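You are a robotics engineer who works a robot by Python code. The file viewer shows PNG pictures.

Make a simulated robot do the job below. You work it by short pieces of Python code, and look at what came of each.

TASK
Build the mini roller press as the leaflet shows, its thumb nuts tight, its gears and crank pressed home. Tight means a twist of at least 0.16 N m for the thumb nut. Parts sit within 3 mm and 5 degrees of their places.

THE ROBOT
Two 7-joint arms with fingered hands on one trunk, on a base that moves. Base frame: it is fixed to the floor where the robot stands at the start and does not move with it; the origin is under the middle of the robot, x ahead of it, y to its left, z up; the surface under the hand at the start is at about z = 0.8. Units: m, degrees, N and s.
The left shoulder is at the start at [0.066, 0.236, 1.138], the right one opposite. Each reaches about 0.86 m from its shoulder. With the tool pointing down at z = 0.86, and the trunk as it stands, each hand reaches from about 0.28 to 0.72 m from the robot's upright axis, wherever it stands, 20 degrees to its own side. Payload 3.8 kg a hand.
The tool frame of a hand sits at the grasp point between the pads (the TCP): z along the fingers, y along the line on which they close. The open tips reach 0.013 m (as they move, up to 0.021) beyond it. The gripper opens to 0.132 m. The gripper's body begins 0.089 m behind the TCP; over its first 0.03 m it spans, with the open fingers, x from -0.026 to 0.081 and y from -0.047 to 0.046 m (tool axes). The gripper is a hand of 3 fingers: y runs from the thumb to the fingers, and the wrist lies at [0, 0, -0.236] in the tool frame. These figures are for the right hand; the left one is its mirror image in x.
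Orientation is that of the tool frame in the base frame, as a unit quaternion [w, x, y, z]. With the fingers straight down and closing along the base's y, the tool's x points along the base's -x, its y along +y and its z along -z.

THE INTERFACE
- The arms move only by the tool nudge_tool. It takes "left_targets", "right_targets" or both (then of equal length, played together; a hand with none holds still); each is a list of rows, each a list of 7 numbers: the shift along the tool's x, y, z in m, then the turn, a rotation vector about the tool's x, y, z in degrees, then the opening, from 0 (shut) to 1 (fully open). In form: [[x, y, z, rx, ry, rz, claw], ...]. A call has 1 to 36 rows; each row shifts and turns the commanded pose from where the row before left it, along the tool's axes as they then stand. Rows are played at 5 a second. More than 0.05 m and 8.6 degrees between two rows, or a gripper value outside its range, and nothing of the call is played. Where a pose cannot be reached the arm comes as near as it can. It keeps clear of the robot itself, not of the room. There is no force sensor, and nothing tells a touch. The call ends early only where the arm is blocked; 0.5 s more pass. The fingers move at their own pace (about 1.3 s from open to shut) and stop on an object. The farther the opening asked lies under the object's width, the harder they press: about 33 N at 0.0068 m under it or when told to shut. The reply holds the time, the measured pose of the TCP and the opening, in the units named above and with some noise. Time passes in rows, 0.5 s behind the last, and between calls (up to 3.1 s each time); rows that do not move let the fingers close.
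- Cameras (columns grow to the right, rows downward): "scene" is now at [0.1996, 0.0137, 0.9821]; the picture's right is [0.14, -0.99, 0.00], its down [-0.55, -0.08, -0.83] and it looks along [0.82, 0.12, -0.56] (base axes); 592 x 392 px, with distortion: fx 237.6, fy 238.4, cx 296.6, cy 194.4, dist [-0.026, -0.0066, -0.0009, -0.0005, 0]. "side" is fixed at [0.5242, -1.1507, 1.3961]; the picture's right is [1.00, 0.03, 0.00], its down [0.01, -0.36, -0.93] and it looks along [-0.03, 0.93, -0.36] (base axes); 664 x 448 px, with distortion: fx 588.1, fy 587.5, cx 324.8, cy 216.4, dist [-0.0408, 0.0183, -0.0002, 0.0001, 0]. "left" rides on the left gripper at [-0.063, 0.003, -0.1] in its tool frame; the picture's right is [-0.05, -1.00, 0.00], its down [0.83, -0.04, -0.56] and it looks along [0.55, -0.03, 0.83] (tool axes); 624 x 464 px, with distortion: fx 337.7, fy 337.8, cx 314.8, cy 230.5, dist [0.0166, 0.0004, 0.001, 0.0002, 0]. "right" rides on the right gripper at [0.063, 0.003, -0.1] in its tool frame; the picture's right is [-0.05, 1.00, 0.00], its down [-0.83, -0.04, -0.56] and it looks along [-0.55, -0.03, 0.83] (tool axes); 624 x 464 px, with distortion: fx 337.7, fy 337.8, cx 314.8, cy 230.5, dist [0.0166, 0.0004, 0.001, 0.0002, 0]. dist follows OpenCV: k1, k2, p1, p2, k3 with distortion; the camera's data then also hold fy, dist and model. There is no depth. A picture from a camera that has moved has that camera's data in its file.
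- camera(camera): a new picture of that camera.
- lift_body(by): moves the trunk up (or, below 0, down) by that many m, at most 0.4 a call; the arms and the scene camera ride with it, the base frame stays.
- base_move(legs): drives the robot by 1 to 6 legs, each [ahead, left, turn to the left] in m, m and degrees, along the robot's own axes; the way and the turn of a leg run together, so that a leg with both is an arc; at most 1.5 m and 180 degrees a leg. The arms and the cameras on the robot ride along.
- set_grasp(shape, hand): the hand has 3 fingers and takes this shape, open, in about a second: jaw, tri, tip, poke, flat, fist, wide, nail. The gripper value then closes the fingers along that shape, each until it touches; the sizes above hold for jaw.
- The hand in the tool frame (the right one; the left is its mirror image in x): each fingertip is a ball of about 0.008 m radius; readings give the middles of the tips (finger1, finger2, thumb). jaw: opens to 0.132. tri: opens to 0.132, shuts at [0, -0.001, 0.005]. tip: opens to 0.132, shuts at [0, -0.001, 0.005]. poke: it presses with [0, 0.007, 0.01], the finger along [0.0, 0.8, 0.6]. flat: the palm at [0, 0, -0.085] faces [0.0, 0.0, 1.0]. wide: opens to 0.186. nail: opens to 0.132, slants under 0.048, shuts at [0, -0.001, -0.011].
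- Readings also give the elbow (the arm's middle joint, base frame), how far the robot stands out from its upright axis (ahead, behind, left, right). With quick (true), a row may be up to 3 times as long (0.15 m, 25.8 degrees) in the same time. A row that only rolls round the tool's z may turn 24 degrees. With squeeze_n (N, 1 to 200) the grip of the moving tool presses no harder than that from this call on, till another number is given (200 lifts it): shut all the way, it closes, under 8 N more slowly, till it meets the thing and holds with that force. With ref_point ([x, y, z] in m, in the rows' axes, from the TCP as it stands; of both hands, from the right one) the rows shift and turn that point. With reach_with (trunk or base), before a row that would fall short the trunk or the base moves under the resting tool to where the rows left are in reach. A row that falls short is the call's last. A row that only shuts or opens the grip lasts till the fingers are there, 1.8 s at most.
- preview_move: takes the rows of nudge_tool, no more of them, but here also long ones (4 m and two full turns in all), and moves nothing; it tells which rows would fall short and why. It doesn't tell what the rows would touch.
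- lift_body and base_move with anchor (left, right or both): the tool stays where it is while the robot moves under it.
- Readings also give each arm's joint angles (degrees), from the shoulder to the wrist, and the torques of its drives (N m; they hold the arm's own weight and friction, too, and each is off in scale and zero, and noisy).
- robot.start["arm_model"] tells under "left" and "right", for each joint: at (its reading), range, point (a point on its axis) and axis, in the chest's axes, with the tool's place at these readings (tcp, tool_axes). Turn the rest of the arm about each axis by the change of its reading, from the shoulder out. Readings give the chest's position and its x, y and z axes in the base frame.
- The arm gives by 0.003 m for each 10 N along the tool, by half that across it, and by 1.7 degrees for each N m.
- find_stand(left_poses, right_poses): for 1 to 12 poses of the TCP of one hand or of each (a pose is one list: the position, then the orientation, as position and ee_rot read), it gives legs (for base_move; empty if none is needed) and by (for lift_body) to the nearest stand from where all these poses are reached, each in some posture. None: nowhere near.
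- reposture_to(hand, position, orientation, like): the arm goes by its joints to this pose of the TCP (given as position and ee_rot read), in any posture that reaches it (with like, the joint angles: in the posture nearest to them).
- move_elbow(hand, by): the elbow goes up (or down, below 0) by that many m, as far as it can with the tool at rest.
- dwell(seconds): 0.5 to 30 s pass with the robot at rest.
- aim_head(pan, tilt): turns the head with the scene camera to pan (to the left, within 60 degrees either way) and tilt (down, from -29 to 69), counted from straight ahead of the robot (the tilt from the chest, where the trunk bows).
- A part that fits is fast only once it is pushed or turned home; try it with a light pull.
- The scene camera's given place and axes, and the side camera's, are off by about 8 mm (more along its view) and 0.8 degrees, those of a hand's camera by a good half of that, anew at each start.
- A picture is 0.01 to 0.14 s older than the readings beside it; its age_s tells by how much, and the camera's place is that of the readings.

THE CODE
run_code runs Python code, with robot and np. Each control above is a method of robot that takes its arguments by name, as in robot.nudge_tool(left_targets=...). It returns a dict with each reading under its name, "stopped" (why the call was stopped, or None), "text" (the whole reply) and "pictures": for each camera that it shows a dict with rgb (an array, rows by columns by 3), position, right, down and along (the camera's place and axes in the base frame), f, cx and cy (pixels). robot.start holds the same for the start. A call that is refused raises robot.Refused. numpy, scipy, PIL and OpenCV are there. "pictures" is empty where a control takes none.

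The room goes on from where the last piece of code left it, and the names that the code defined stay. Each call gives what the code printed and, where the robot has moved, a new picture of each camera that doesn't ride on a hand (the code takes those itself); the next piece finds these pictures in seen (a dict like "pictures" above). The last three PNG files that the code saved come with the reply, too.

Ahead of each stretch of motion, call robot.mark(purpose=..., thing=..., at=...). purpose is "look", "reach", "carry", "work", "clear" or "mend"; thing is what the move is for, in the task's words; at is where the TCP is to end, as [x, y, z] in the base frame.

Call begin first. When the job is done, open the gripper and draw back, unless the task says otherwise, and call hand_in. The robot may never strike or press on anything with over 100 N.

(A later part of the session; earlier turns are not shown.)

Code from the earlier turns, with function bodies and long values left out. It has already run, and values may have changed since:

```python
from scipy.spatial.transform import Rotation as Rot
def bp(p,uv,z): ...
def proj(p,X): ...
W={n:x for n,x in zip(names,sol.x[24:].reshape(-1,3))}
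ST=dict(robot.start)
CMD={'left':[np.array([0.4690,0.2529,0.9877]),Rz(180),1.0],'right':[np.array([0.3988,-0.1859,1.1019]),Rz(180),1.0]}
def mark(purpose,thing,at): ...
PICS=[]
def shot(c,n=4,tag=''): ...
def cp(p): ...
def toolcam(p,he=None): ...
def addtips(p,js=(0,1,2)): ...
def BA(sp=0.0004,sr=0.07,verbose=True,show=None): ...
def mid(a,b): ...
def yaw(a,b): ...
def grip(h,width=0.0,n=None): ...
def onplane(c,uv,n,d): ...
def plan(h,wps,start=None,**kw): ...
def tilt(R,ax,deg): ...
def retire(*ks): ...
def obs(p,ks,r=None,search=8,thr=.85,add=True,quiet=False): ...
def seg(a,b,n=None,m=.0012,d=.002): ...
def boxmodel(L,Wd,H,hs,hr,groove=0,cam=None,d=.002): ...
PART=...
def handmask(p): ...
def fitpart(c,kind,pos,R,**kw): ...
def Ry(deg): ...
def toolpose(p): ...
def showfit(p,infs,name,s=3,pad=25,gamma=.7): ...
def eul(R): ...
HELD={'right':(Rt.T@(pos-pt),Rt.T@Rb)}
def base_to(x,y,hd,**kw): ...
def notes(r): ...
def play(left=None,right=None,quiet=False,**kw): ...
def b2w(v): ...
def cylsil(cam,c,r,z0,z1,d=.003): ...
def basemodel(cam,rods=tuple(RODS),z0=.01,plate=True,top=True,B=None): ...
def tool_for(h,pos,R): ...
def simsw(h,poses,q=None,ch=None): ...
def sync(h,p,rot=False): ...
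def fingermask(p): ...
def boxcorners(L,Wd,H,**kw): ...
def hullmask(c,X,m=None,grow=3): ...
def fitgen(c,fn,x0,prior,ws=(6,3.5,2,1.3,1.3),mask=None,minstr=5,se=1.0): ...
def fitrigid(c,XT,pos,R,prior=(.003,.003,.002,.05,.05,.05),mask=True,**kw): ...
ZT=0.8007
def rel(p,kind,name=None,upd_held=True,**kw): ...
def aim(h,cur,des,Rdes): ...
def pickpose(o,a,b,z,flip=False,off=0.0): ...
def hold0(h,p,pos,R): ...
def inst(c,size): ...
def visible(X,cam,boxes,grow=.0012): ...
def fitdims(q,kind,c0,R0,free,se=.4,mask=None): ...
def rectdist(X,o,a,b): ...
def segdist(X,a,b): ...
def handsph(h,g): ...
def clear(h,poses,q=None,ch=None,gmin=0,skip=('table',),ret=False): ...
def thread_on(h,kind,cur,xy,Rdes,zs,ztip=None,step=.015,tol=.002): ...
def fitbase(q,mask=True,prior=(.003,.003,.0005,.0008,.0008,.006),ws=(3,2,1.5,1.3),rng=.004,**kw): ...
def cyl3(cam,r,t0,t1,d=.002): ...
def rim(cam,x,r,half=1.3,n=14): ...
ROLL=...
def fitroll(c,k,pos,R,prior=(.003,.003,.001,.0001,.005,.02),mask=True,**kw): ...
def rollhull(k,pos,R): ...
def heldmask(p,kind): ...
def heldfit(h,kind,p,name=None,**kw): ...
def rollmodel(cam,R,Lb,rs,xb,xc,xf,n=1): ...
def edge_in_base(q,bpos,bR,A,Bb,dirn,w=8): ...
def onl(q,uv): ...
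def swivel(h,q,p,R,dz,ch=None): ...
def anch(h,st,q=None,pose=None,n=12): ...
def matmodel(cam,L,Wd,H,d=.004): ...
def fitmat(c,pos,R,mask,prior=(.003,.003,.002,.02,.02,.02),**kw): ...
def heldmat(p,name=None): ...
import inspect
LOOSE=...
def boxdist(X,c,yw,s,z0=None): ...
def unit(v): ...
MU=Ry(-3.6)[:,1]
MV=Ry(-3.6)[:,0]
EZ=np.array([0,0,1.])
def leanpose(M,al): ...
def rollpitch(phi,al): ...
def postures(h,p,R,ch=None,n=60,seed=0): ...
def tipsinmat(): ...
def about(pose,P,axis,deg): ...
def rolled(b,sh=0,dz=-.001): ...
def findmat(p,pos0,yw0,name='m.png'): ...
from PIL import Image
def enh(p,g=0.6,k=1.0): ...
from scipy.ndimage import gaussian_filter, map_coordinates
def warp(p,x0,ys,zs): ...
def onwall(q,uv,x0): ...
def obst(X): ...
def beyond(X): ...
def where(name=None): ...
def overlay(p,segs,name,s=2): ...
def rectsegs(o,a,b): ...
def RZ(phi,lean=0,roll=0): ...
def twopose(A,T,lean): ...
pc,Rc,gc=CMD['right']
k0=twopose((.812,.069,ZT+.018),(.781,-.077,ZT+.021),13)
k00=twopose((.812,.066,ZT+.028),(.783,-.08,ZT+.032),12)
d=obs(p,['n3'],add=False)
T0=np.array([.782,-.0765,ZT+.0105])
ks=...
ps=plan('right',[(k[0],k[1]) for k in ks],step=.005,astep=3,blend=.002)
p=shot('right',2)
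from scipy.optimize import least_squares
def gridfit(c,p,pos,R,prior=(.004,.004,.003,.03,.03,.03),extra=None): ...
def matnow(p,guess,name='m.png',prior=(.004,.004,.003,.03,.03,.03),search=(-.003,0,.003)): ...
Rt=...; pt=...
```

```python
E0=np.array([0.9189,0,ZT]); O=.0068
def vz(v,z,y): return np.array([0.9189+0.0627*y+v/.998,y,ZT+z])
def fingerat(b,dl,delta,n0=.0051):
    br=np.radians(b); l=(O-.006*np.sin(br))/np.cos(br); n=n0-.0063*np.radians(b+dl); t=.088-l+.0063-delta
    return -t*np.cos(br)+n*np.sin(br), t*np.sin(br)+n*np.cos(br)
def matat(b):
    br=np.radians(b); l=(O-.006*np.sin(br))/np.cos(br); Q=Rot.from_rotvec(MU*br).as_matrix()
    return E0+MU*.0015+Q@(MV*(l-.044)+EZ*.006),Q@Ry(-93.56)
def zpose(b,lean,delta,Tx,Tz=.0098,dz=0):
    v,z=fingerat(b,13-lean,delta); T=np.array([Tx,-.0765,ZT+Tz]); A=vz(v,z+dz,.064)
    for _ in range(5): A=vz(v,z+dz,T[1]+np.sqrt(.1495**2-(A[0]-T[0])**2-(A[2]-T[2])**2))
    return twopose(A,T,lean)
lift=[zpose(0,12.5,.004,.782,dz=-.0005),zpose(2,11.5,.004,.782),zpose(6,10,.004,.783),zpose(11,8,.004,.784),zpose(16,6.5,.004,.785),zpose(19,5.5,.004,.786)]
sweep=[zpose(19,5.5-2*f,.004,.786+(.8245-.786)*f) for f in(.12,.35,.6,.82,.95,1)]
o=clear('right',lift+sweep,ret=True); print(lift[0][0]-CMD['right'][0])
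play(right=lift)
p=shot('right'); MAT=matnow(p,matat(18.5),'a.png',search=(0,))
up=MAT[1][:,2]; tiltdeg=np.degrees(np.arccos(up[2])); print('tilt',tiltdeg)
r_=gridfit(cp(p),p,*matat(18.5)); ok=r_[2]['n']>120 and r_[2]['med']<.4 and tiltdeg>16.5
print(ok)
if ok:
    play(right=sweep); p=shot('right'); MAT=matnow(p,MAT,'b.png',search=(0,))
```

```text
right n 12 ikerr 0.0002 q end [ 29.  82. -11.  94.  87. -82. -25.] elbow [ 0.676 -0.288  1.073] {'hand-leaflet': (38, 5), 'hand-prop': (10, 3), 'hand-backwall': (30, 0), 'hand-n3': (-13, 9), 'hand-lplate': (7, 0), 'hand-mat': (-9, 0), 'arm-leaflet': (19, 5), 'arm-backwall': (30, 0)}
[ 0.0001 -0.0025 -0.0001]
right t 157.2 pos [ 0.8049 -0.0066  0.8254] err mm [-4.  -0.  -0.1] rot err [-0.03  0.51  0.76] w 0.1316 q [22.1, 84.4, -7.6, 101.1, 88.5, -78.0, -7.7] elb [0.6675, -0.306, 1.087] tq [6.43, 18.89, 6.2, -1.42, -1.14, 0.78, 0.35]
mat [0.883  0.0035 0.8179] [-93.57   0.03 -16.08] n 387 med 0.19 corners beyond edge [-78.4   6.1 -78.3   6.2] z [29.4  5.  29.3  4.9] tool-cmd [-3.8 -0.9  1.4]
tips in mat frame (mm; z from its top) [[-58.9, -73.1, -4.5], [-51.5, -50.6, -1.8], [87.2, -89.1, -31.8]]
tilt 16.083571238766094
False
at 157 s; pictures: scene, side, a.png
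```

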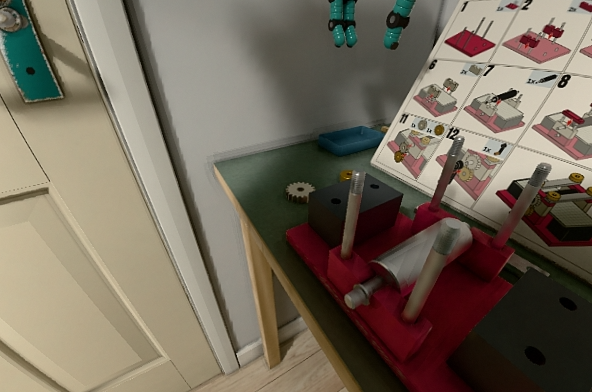

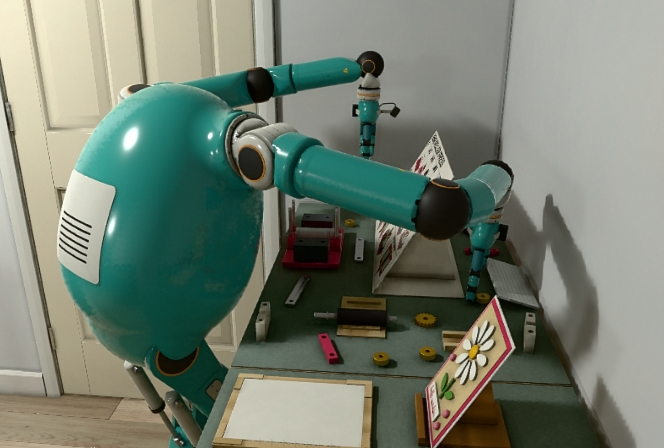

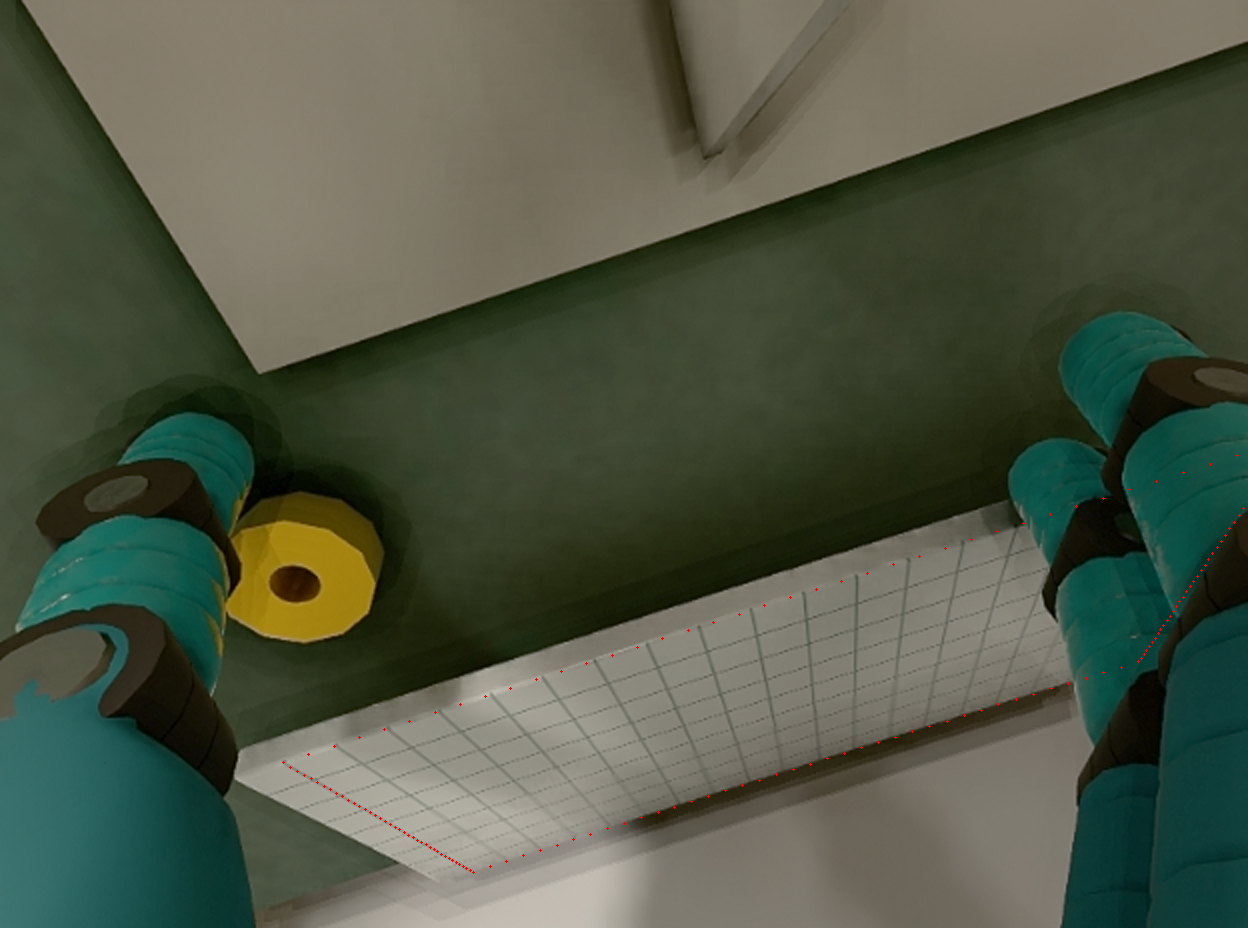

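```python
sweep=[zpose(21,5.5,.0025,.788)]+[zpose(22,5.5-2*f,.002,.788+(.826-.788)*f) for f in(.15,.38,.62,.83,.95,1)]
play(right=sweep); p=shot('right'); g=matat(19); MAT=matnow(p,(g[0]-MU*.008,g[1]),'b.png',search=(0,))
pt,Rt=toolpose(p); print('tips',pt+np.array(ST['right_fingertips'])@Rt.T)
```

```text
right t 159.1 pos [ 0.8277 -0.004   0.8278] err mm [-0.9 -0.6  0.3] rot err [0.36 0.17 0.13] w 0.1305 q [25.7, 82.9, -8.9, 95.5, 89.0, -79.2, -27.2] elb [0.6727, -0.2984, 1.08] tq [6.59, 17.5, 5.32, 1.98, -0.27, 0.18, 0.05]
mat [ 0.8826 -0.0049  0.8193] [-94.03  -0.31 -18.98] n 179 med 0.39 corners beyond edge [-76.8   6.5 -78.2   5. ] z [32.4  3.7 33.4  4.8] tool-cmd [-0.1 -1.8  0.9]
tips in mat frame (mm; z from its top) [[-69.0, -71.3, -4.6], [-69.8, -48.6, 1.8], [76.9, -45.7, -25.1]]
tips [[ 0.8188  0.0689  0.8377]
 [ 0.8423  0.068   0.8364]
 [ 0.826  -0.078   0.8108]]
at 159 s; pictures: scene, side, b.png
```

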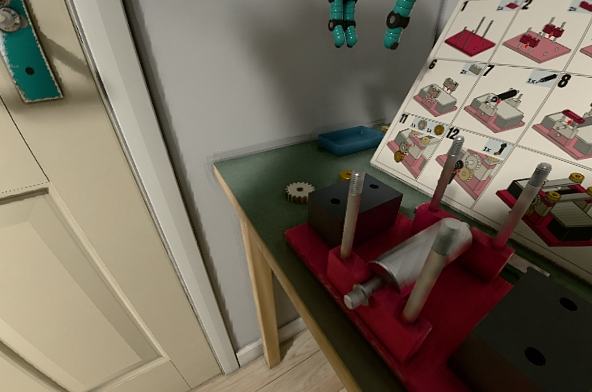

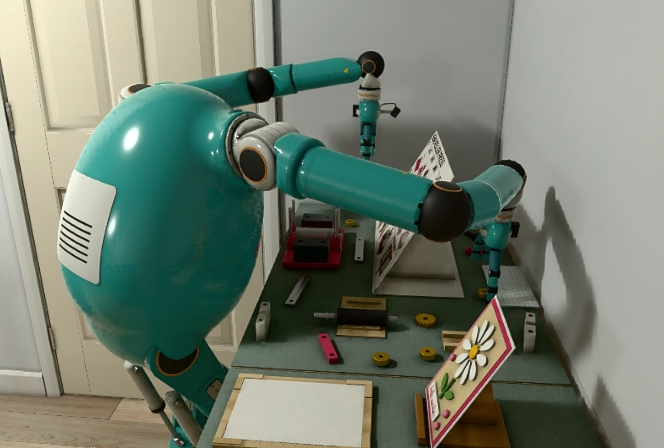

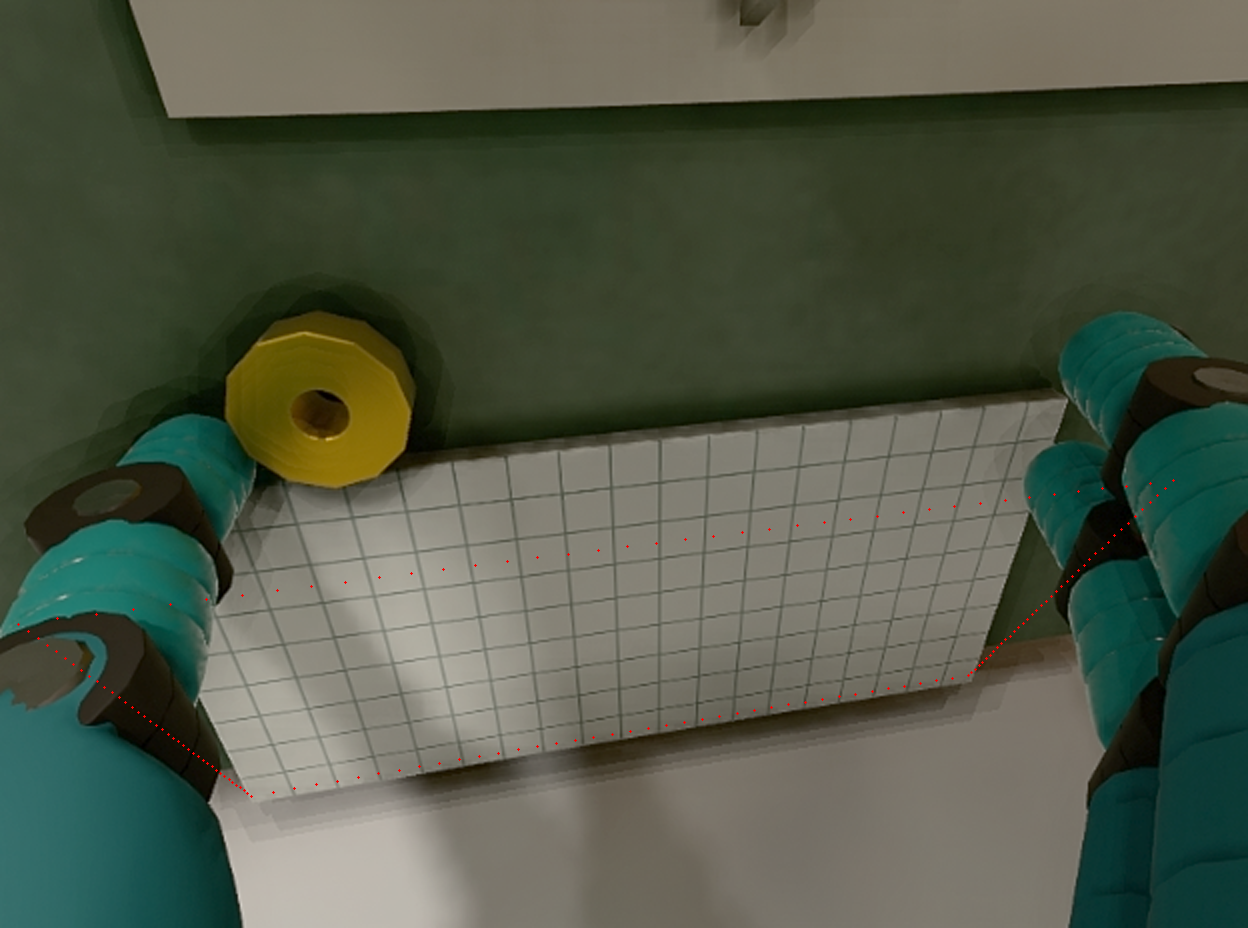

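```python
p=shot('right',2); q=cp(p)
pos,R,inf=fitrigid(q,matmodel(np.array([0,-.1,0]),.19,.088,.006,d=.003),np.array([.8815,-.005,.8068]),Ry(-93.56),prior=(.003,.008,.002,.005,.005,.02),mask=fingermask(p),ws=(14,8,5,3,2,1.3))
MAT=matnow(p,(pos,R),'a.png')
W['n3']=bp(q,(160,207),ZT+.0138); d=obs(p,['n3'],add=False); print(d); W['n3']=d['n3']
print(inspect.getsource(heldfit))
print([(i,float(P_['t']),P_['cam']) for i,P_ in enumerate(PICS[:63]) if P_['cam'] in('right','left')])
print(PART.keys(),ROLL)
```

```text
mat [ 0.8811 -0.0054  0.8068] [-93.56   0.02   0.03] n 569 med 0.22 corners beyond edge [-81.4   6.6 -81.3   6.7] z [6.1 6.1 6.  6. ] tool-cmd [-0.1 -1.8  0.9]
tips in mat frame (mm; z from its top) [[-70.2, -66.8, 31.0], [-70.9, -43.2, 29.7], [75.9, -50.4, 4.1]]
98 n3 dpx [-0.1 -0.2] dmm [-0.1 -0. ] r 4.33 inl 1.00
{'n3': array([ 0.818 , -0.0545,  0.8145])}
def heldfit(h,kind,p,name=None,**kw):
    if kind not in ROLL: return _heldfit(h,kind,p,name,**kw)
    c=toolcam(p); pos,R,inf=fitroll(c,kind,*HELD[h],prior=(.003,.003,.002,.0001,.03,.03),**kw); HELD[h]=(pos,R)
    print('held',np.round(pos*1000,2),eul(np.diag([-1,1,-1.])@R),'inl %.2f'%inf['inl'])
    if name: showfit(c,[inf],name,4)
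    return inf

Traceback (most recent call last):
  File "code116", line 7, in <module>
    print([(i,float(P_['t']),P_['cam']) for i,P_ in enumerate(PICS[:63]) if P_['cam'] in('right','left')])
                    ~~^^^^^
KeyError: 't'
at 159 s; pictures: a.png
```

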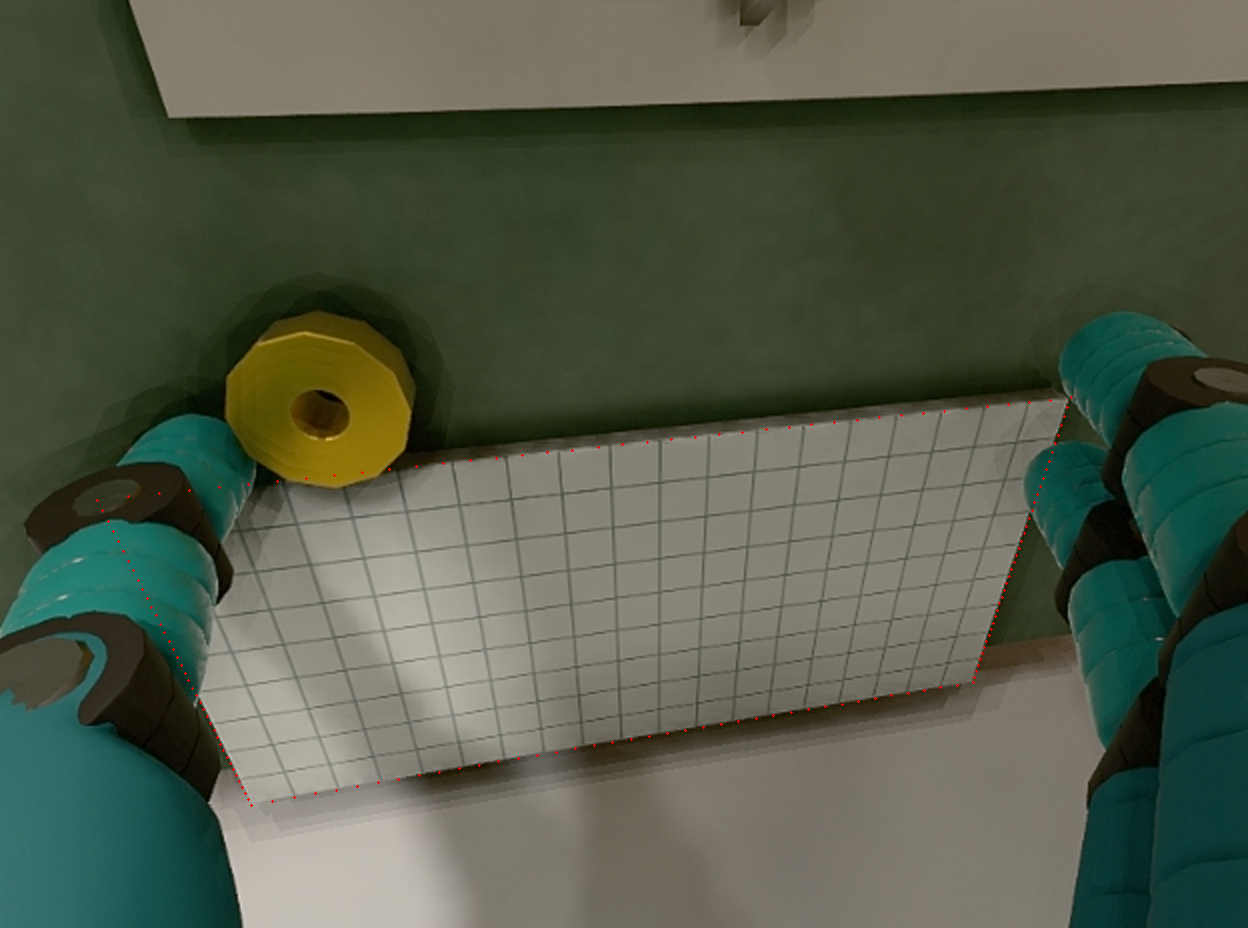

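```python
L=[(i,float(P_['t'])) for i,P_ in enumerate(PICS[:63]) if P_['cam']=='right' and 't' in P_]; print(L)
def sel(t0,t1): return [i for i,t in L if t0<=t<=t1]
rows=[]
for ids in (sel(72.8,80.9),sel(55.3,63.5)):
    print([(i,float(PICS[i]['t'])) for i in ids]); ids=[ids[0],ids[len(ids)//2],ids[-1]]
    rows.append(np.hstack([enh(PICS[i])[120:400,110:520] for i in ids]))
Image.fromarray(np.vstack(rows)).save('a.png')
hold=HELD['right']
for i in sel(72.8,80.9):
    c=toolcam(PICS[i]); 
    best=None
    for x0 in(-.004,0,.004):
        r_=fitroll(c,'steel',np.array([x0,0,.004]),np.diag([-1,1,-1.]),prior=(.003,.003,.002,.0001,.05,.03))
        if best is None or r_[2]['inl']>best[2]['inl']: best=r_
    print(i,PICS[i]['t'],np.round(best[0]*1000,2),eul(np.diag([-1,1,-1.])@best[1]),round(best[2]['inl'],2))
```

```text
[(4, 1.7), (5, 3.6), (6, 5.3), (7, 7.1), (9, 9.1), (10, 10.7), (11, 12.0), (12, 13.2), (13, 14.8), (14, 16.7), (17, 19.4), (19, 21.1), (21, 22.7), (22, 24.3), (23, 25.5), (24, 28.7), (25, 31.0), (26, 32.3), (27, 33.8), (28, 36.7), (29, 37.9), (30, 39.5), (31, 41.0), (32, 42.5), (33, 44.8), (35, 49.1), (37, 50.6), (39, 52.2), (42, 55.4), (45, 61.9), (47, 63.4), (48, 64.4), (49, 68.5), (50, 70.1), (51, 71.5), (52, 72.9), (53, 76.5), (55, 77.9), (56, 79.5), (57, 80.8), (59, 83.9), (61, 91.8), (62, 97.2)]
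[(52, 72.9), (53, 76.5), (55, 77.9), (56, 79.5), (57, 80.8)]
[(42, 55.4), (45, 61.9), (47, 63.4)]
52 72.9 [-5.21 -0.38  4.58] [ 0.04 -0.86 -0.  ] 0.54
53 76.5 [-4.93 -0.25  3.03] [-0.    0.59 -0.  ] 0.43
55 77.9 [-5.32 -0.13  5.08] [-0.2   1.12 -0.  ] 0.48
56 79.5 [-3.66 -0.21  2.66] [-0.1   3.13 -0.  ] 0.72
57 80.8 [-2.53 -0.47  2.46] [0.05 2.36 0.  ] 0.65
at 159 s; pictures: a.png
```

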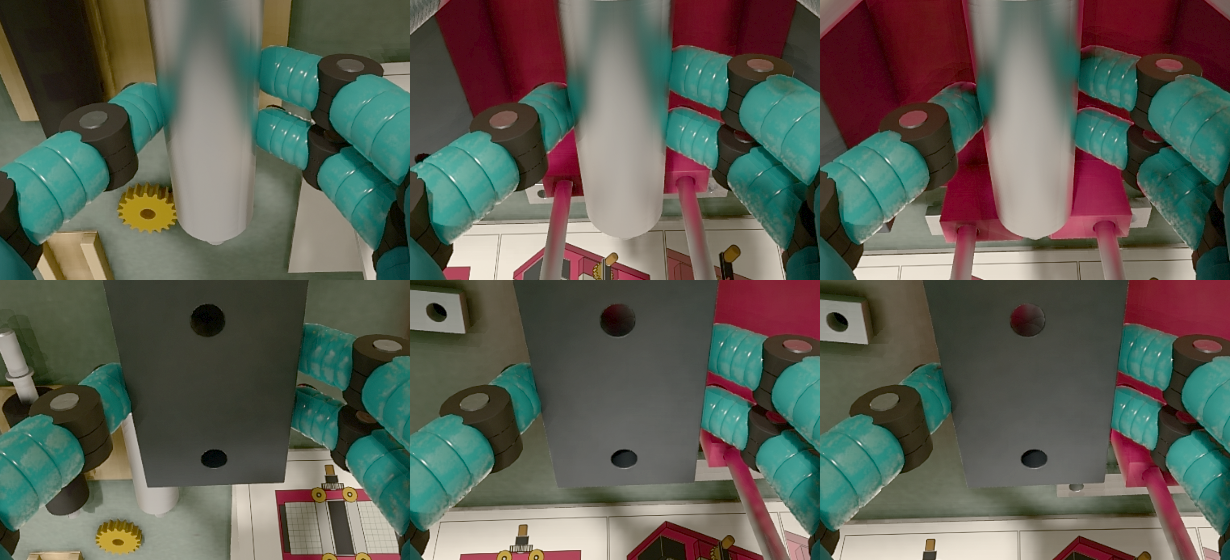

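```python
HELD['right']=hold; O=.0067
def uv2w(v,u,z): return E0+MV*v+MU*u+EZ*z
def w2uv(X): d=np.asarray(X)-E0; return np.array([d@MV,d@MU,d@EZ])
def zp(Av,Au,Az,Tv,lean,Tz=.0098):
    Tu=Au-np.sqrt(.1495**2-(Av-Tv)**2-(Az-Tz)**2); return twopose(uv2w(Av,Au,Az),uv2w(Tv,Tu,Tz),lean),Tu
def zq(b,lean,delta,Au,Tv,dz=0,l0=15):
    v,z=fingerat(b,l0-lean,delta); return zp(v,Au,z+dz,Tv,lean)
N_=w2uv(W['n3']); M_=w2uv(MAT[0]); print('nut',N_,'mat',M_)
pt,Rt=toolpose(p); print([w2uv(pt+Rt@np.array(t)).round(4) for t in ST['right_fingertips']])
Tv0=N_[0]-.0245
Au1=N_[1]+.004+np.sqrt(.1495**2-(-.081-Tv0)**2-.025**2); print('finger u',Au1); Au0=M_[1]+.072; print('slide',Au1-Au0)
app=[zp(-.084,Au0-.004,.032,-.095,5)[0],zp(-.097,Au0-.004,.02,-.115,11)[0],zp(-.096,Au0,.0045,Tv0-.002,15)[0],zp(-.0835,Au0,.004,Tv0-.002,15)[0]]
sl=[zp(-.083,Au1+.002,.0055,Tv0-.001,15)[0],zp(-.0825,Au1,.004,Tv0,15)[0]]
lift=[zq(b,l,.007,Au1,Tv0,dz)[0] for b,l,dz in((0,14.5,-.0005),(2,13.5,0),(6,12,0),(11,10.5,0),(16,9,0),(20,8,0),(22,7.5,0))]
sweep=[zq(22,7.5-f,.007,Au1,Tv0+(-.089-Tv0)*f)[0] for f in(.12,.35,.6,.82,.95,1)]
psa=plan('right',[(k[0],k[1]) for k in app],step=.006,astep=4,blend=.003)
o=clear('right',psa+sl+lift+sweep,ret=True)
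```

```text
nut [-0.0972 -0.0608  0.0138] mat [-0.0374 -0.0077  0.0061]
[array([-0.1042,  0.0624,  0.037 ]), array([-0.0807,  0.0631,  0.0357]), array([-0.0878, -0.0837,  0.0101])]
finger u 0.08488235846134616
slide 0.02060724553815073
right n 25 ikerr 0.0002 q end [ 34.  79. -14.  91.  89. -84. -26.] elbow [ 0.684 -0.271  1.064] {'hand-prop': (7, 18), 'hand-backwall': (13, 11), 'hand-n3': (-13, 1), 'hand-lplate': (10, 10), 'hand-mat': (-10, 9), 'arm-leaflet': (20, 18), 'arm-backwall': (13, 11)}
at 159 s; pictures: none, as the robot has not moved
```

```python
LOOSE['n3']=(tuple(W['n3'][:2]),0,(.021,.021,.014))
path=psa+plan('right',[(k[0],k[1]) for k in sl],step=.007,astep=4,blend=0,start=psa[-1])
clear('right',path); print(len(path))
mark('mend','mat',sweep[-1][0])
play(right=path)
p=shot('right',2); q=cp(p)
def matflat(p,u0,name='a.png'):
    q=cp(p); best=None
    for du in(-.01,-.005,0,.005,.01):
        r_=fitrigid(q,matmodel(np.array([0,-.1,0]),.19,.088,.006,d=.003),uv2w(-.0373,u0+du,.0061),Ry(-93.56),prior=(.003,.005,.002,.005,.005,.02),mask=fingermask(p),ws=(8,5,3,2,1.3))
        if best is None or r_[2]['inl']>best[2]['inl']: best=r_
    return matnow(p,best[:2],name,search=(0,))
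MAT=matflat(p,.010); d=obs(p,['n3'],add=False); pt,Rt=toolpose(p)
print('nut',w2uv(d['n3']),'mat',w2uv(MAT[0]),[w2uv(pt+Rt@np.array(t)).round(4) for t in ST['right_fingertips']],ST['right_fingertips'])
```

```text
right n 16 ikerr 0.0001 q end [ 44.  74. -21.  82.  89. -95. -15.] elbow [ 0.695 -0.232  1.047] {'hand-prop': (18, 6), 'hand-backwall': (13, 15), 'hand-n3': (3, 15), 'hand-lplate': (9, 11), 'hand-mat': (-10, 15), 'arm-leaflet': (25, 14), 'arm-backwall': (13, 15)}
16
right t 162.8 pos [0.8109 0.0193 0.8153] err mm [-2.5 -1.6  1.8] rot err [ 0.7  -0.04  0.92] w 0.131 q [42.8, 74.2, -20.2, 83.6, 89.5, -94.7, -16.2] elb [0.6922, -0.2369, 1.0508] tq [8.78, 17.05, 5.38, 0.23, -1.23, 1.3, 0.39]
mat [0.8811 0.0205 0.8074] [-93.93   0.02   0.04] n 485 med 0.22 corners beyond edge [-82.4   5.6 -83.5   4.5] z [6.7 6.8 6.7 6.7] tool-cmd [-4.  -0.4  2.6]
tips in mat frame (mm; z from its top) [[-70.3, -71.7, 7.0], [-65.5, -49.1, 0.4], [78.6, -85.0, 4.7]]
99 n3 dpx [ 2.  -2.6] dmm [-0.8  1.2] r 4.32 inl 0.97
nut [-0.0981 -0.0596  0.0138] mat [-0.039   0.0181  0.0067] [array([-0.1102,  0.0887,  0.0137]), array([-0.0877,  0.0839,  0.0071]), array([-0.1244, -0.06  ,  0.0113])] [[0.0118, 0.0741, 0.0048], [-0.0122, 0.0732, 0.0054], [-0.0001, -0.0749, 0.0041]]
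at 163 s; pictures: scene, side, a.png
```

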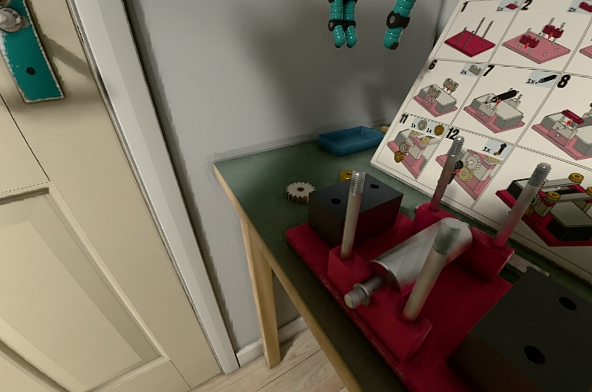

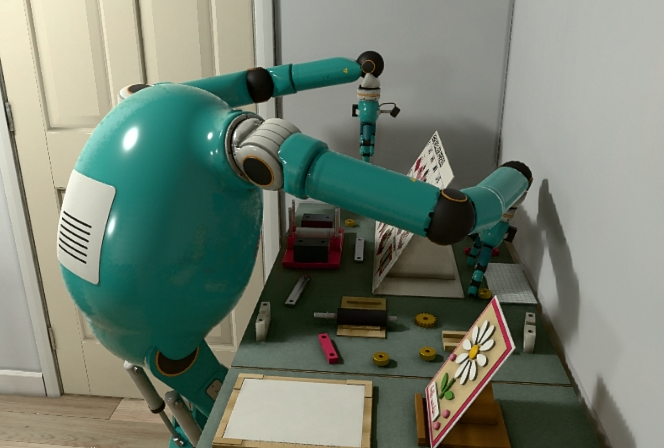

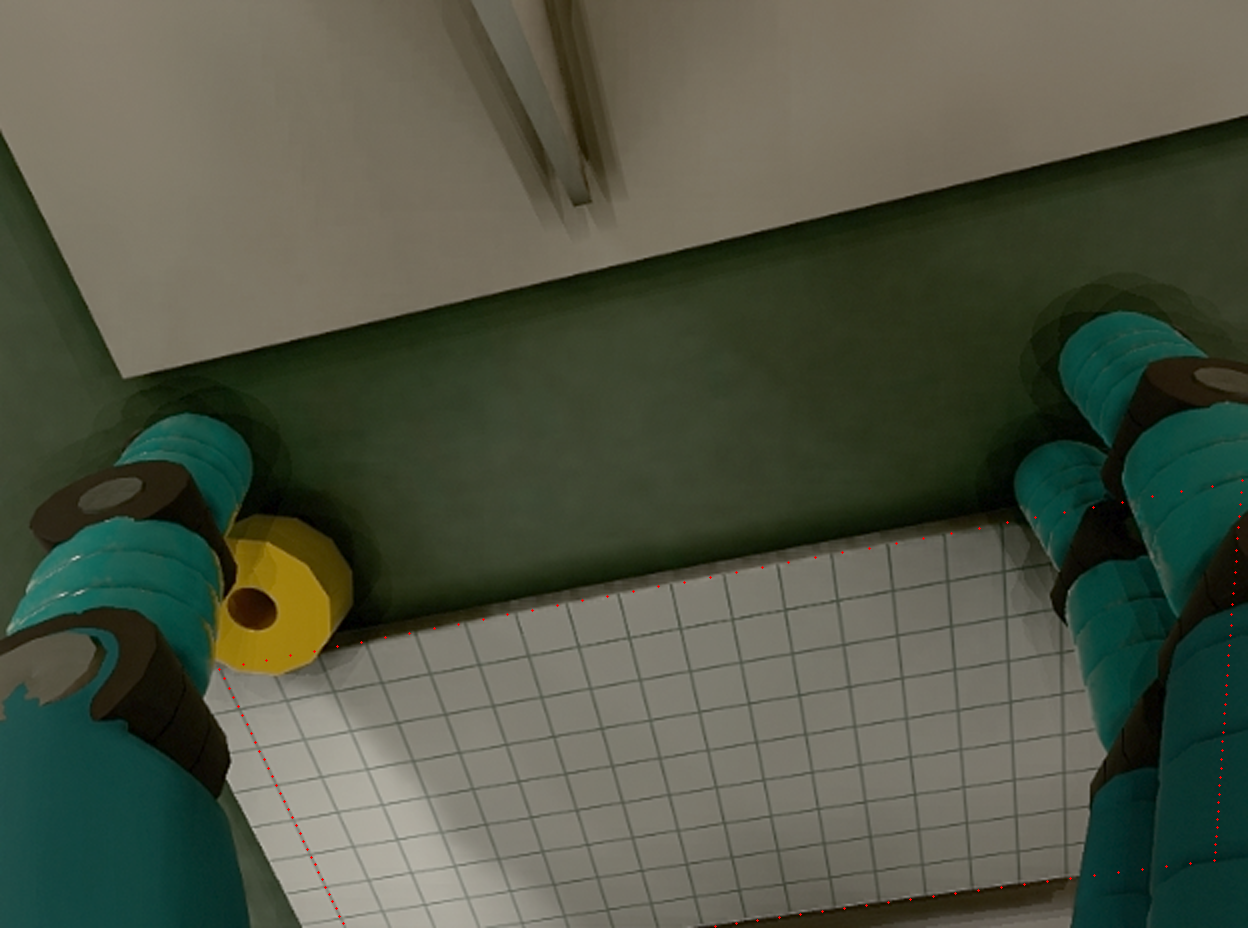

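```python
Au=Au1-.0005
lift=[zq(b,l,.0075,Au,Tv0,dz)[0] for b,l,dz in((0,14.5,-.0005),(2,13.5,0),(6,12,0),(11,10.5,0),(16,9,0),(20,8,0),(22,7.5,0))]
sweep=[zq(22,7.5-f,.0075,Au,Tv0+(-.088-Tv0)*f)[0] for f in(.12,.3,.5,.7,.87,.97,1)]
def tiltfit(p,u0,bs,name):
    best=None
    for b in bs:
        g=matat(b); r_=gridfit(cp(p),p,g[0]+MU*(u0-.0015),g[1]); s_=r_[2]['n']/(.1+r_[2]['med'])
        if best is None or s_>best[0]: best=(s_,r_)
    m=matnow(p,best[1][:2],name,search=(0,)); return m,np.degrees(np.arccos(m[1][2,2])),best[1][2]
play(right=lift)
p=shot('right'); MAT,tl,inf=tiltfit(p,.008,(16,17.5,19,20.5,22),'a.png'); print('tilt',tl)
if inf['n']>200 and inf['med']<.3 and tl>16.5:
    play(right=sweep); p=shot('right'); MAT,tl,inf=tiltfit(p,.008,(14.5,16,17.5,19,20.5,22),'b.png'); print('tilt',tl)
    pt,Rt=toolpose(p); print([w2uv(pt+Rt@np.array(t)).round(4) for t in ST['right_fingertips']])
```

```text
right t 164.6 pos [0.8101 0.0203 0.8287] err mm [-6.  -1.4  1.7] rot err [0.08 0.39 1.67] w 0.1315 q [29.9, 80.3, -11.3, 97.0, 88.0, -81.2, -10.1] elb [0.6799, -0.2839, 1.0667] tq [7.6, 19.63, 6.45, -3.07, -1.98, 1.52, 0.65]
mat [0.8841 0.0117 0.8202] [-93.91  -0.16 -20.09] n 398 med 0.17 corners beyond edge [-76.2   6.4 -77.3   5.3] z [34.4  4.1 34.9  4.7] tool-cmd [-5.9 -0.3  1.6]
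tips in mat frame (mm; z from its top) [[-79.1, -73.1, -8.0], [-75.7, -50.1, -3.1], [67.0, -81.4, -38.5]]
tilt 20.08832270350443
right t 166.5 pos [0.8277 0.0147 0.8282] err mm [-4.8 -1.2  1.3] rot err [ 0.53 -0.07  0.97] w 0.1315 q [32.9, 79.5, -12.8, 91.4, 88.8, -83.5, -26.9] elb [0.6826, -0.2738, 1.0634] tq [7.6, 19.28, 6.12, -1.62, -1.66, 1.3, 0.56]
mat [0.8842 0.0096 0.8209] [-93.67  -0.01 -20.48] n 416 med 0.19 corners beyond edge [-76.3   6.1 -76.6   5.8] z [35.6  4.8 35.6  4.8] tool-cmd [-5.2 -2.5  1.7]
tips in mat frame (mm; z from its top) [[-73.6, -71.7, -8.5], [-75.2, -48.0, -1.4], [72.9, -49.4, -28.5]]
tilt 20.483064214649453
[array([-0.1053,  0.081 ,  0.0373]), array([-0.0806,  0.0826,  0.0356]), array([-0.0916, -0.0655,  0.0108])]
at 166 s; pictures: scene, side, a.png, b.png
```

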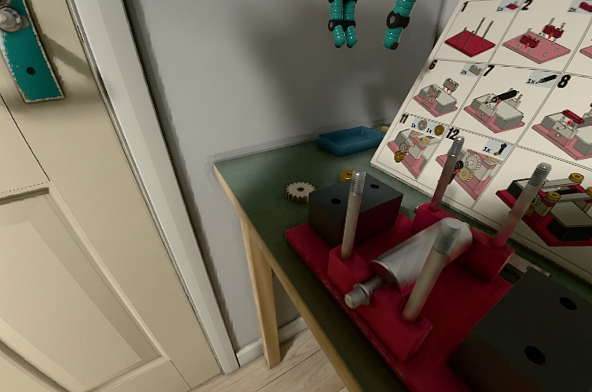

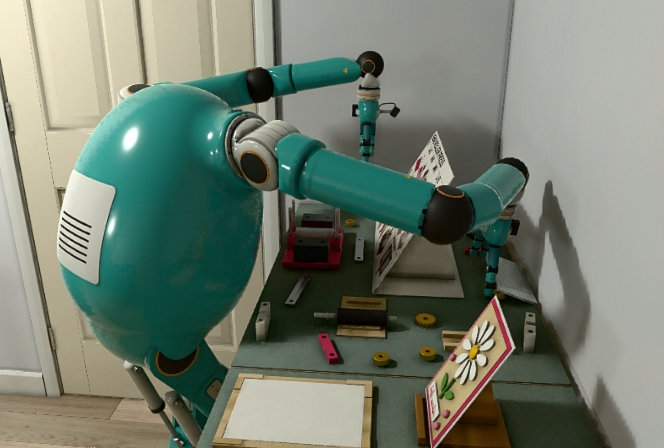

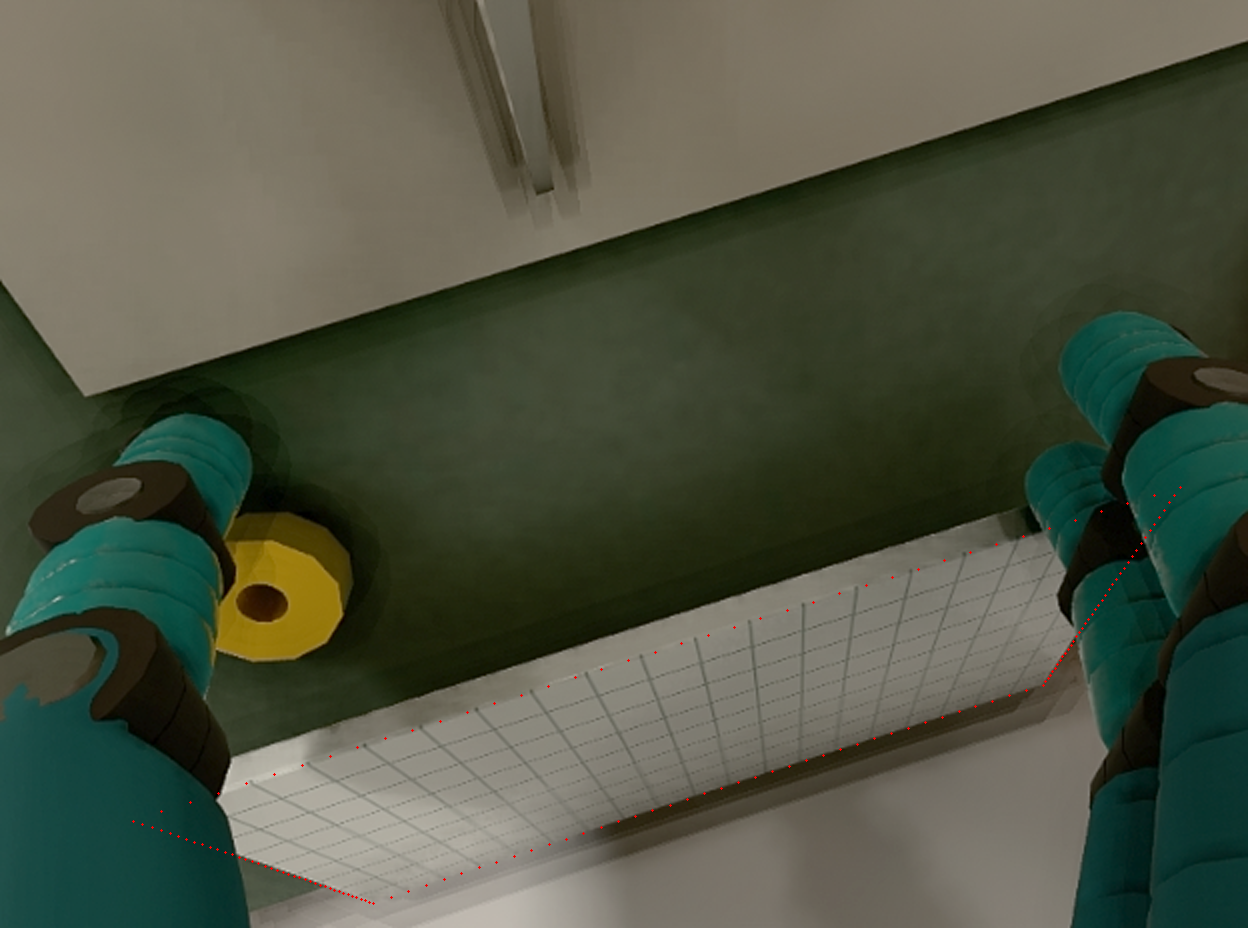

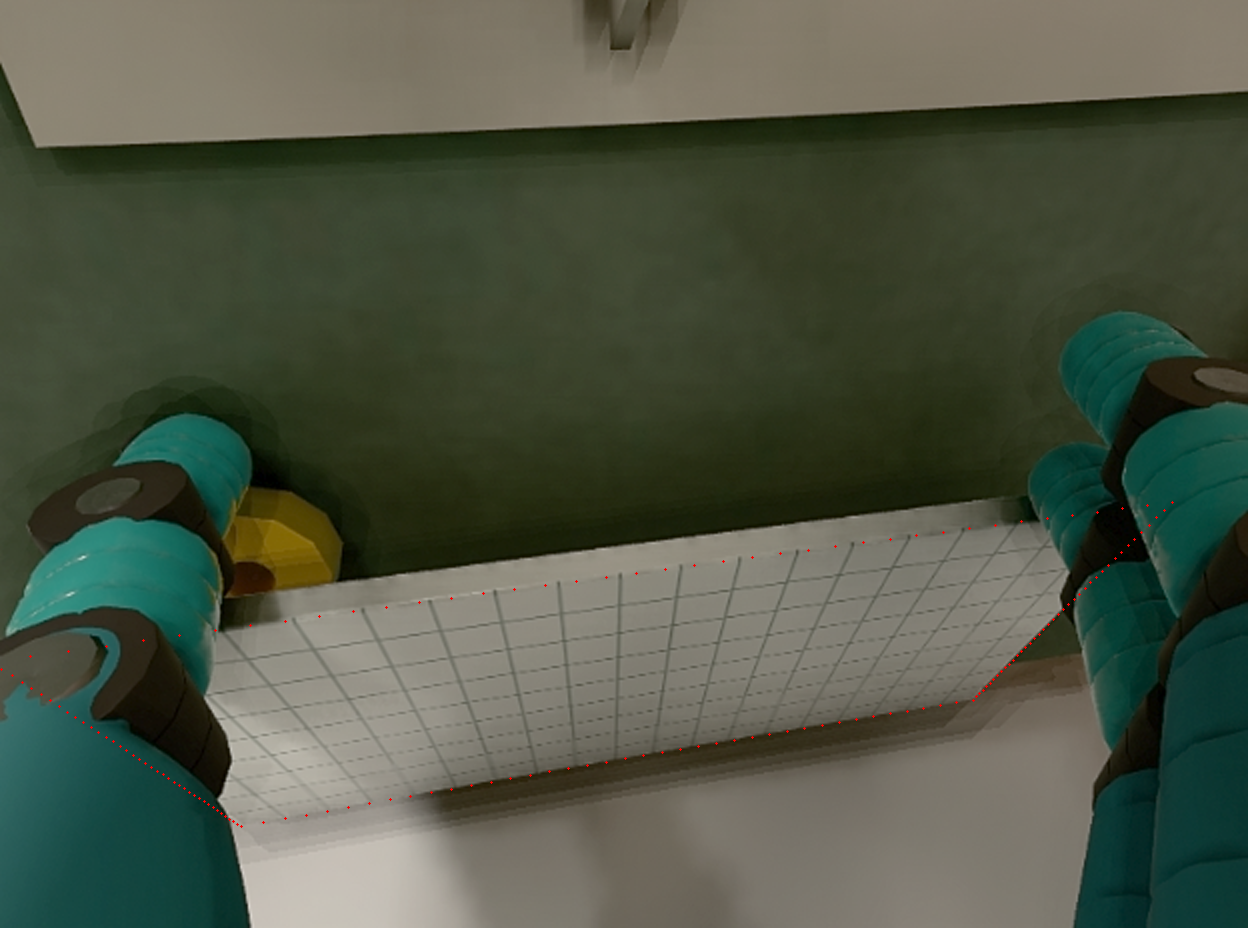

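```python
print('nut',w2uv(bp(cp(p),(125,291),ZT+.0138)))
down=[zq(b,l,dl,Au,Tv)[0] for b,l,dl,Tv in((20,7,.0075,-.089),(16.5,8,.007,-.094),(13,9,.006,-.098),(9,10,.0055,-.101),(5.5,11,.005,-.103),(3,11.5,.004,-.104),(2.5,12,0,-.105),(2.5,12,-.006,-.107))]
clear('right',down)
play(right=down); p=shot('right',2)
def endmode(u0,v0=-.0373,yaw=-93.56,ds=.152):
    g=np.arctan(.0138/ds); R=Ry(yaw)@Rot.from_rotvec([0,-g,0]).as_matrix()
    return uv2w(v0,u0,.095*np.sin(g)+.006),R
MAT=matnow(p,endmode(.008),'a.png')
```

```text
nut [-0.0692 -0.0621  0.0138]
right n 8 ikerr 0.0001 q end [ 43.  75. -21.  85.  87. -95. -24.] elbow [ 0.694 -0.237  1.051] {'hand-prop': (17, 7), 'hand-backwall': (18, 5), 'hand-n3': (-13, 4), 'hand-lplate': (21, 7), 'hand-mat': (-6, 6), 'arm-leaflet': (21, 7), 'arm-backwall': (18, 5)}
right t 168.5 pos [0.8142 0.0154 0.815 ] err mm [-0.3 -1.6 -0.5] rot err [-0.06  0.06 -0.13] w 0.1319 q [42.8, 75.0, -20.7, 85.4, 87.5, -94.7, -24.0] elb [0.6941, -0.2377, 1.0499] tq [8.82, 16.69, 4.76, 2.48, -0.04, 0.08, 0.1]
mat [0.8822 0.0124 0.8142] [-93.54  -4.38  -2.17] n 475 med 0.23 corners beyond edge [-81.4   6.5 -81.3   6.7] z [ 7.9  4.6 22.4 19.1] tool-cmd [ 0.  -1.5 -0.6]
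tips in mat frame (mm; z from its top) [[-73.1, -79.3, 2.0], [-72.7, -56.1, -3.8], [75.3, -69.1, -12.6]]
at 169 s; pictures: scene, side, a.png
```

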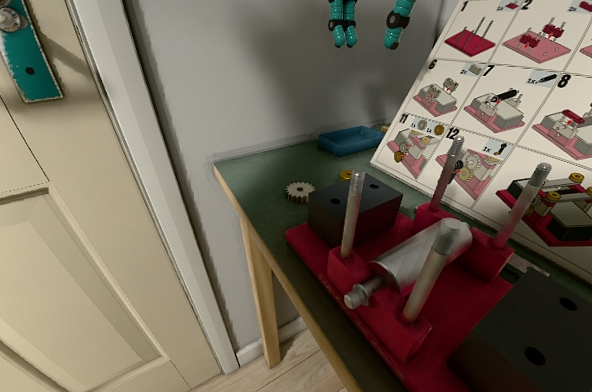

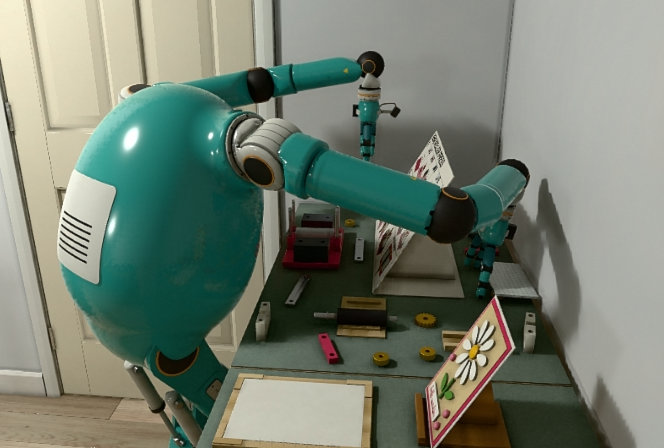

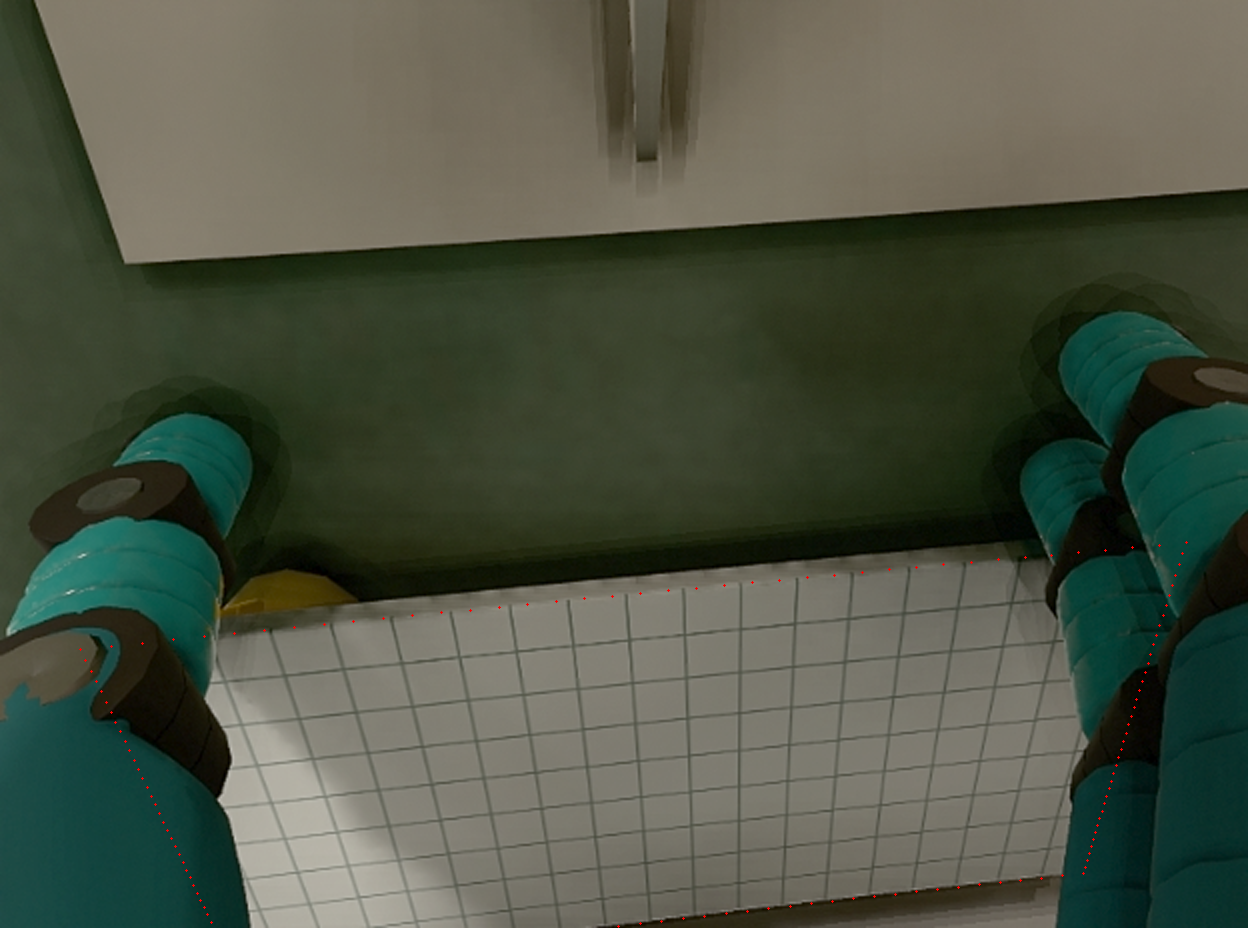

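```python
Au=0.082
k=[zp(-.096,Au,.021,-.108,7,.034)[0],zp(-.075,Au,.025,-.085,3,.038)[0],zp(-.043,Au,.022,-.061,1,.035)[0],zp(-.043,Au,.012,-.061,1,.0252)[0]]
ps=plan('right',[(a[0],a[1]) for a in k],step=.011,astep=4,blend=.006)
k2=zp(-.043-.032,Au,.012,-.061-.032,2,.0252)[0]
ps2=plan('right',[(k2[0],k2[1])],step=.009,start=ps[-1])
clear('right',ps+ps2); print(len(ps),len(ps2))
mark('mend','mat',k2[0])
play(right=ps+ps2); p=shot('right',2)
MAT=matnow(p,endmode(.009,-.0373-.029),'a.png',search=(-.003,0,.003))
```

```text
right n 16 ikerr 0.0002 q end [ 46.  76. -25.  90.  79. -96. -17.] elbow [ 0.699 -0.231  1.06 ] {'hand-prop': (12, 1), 'hand-backwall': (11, 9), 'hand-n3': (-7, 0), 'hand-lplate': (21, 0), 'hand-mat': (-2, 0), 'arm-leaflet': (3, 15), 'arm-backwall': (17, 9)}
10 6
right t 172.0 pos [0.8318 0.0141 0.8261] err mm [ 1.9 -0.7  2.1] rot err [-0.2  -0.05  0.19] w 0.1319 q [46.4, 75.9, -24.2, 89.7, 78.6, -96.5, -17.3] elb [0.6988, -0.2309, 1.0614] tq [7.6, 13.7, 3.8, 2.42, 0.19, -0.08, 0.08]
mat [0.8538 0.0142 0.8168] [-94.71  -4.67   1.46] n 502 med 0.24 corners beyond edge [-107.9  -20.  -111.6  -23.7] z [ 7.2  9.4 22.7 24.9] tool-cmd [ 1.5 -0.8  4.1]
tips in mat frame (mm; z from its top) [[-71.3, -32.8, 7.8], [-71.7, -9.0, 6.2], [77.9, -23.6, 7.4]]
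at 172 s; pictures: scene, side, a.png
```

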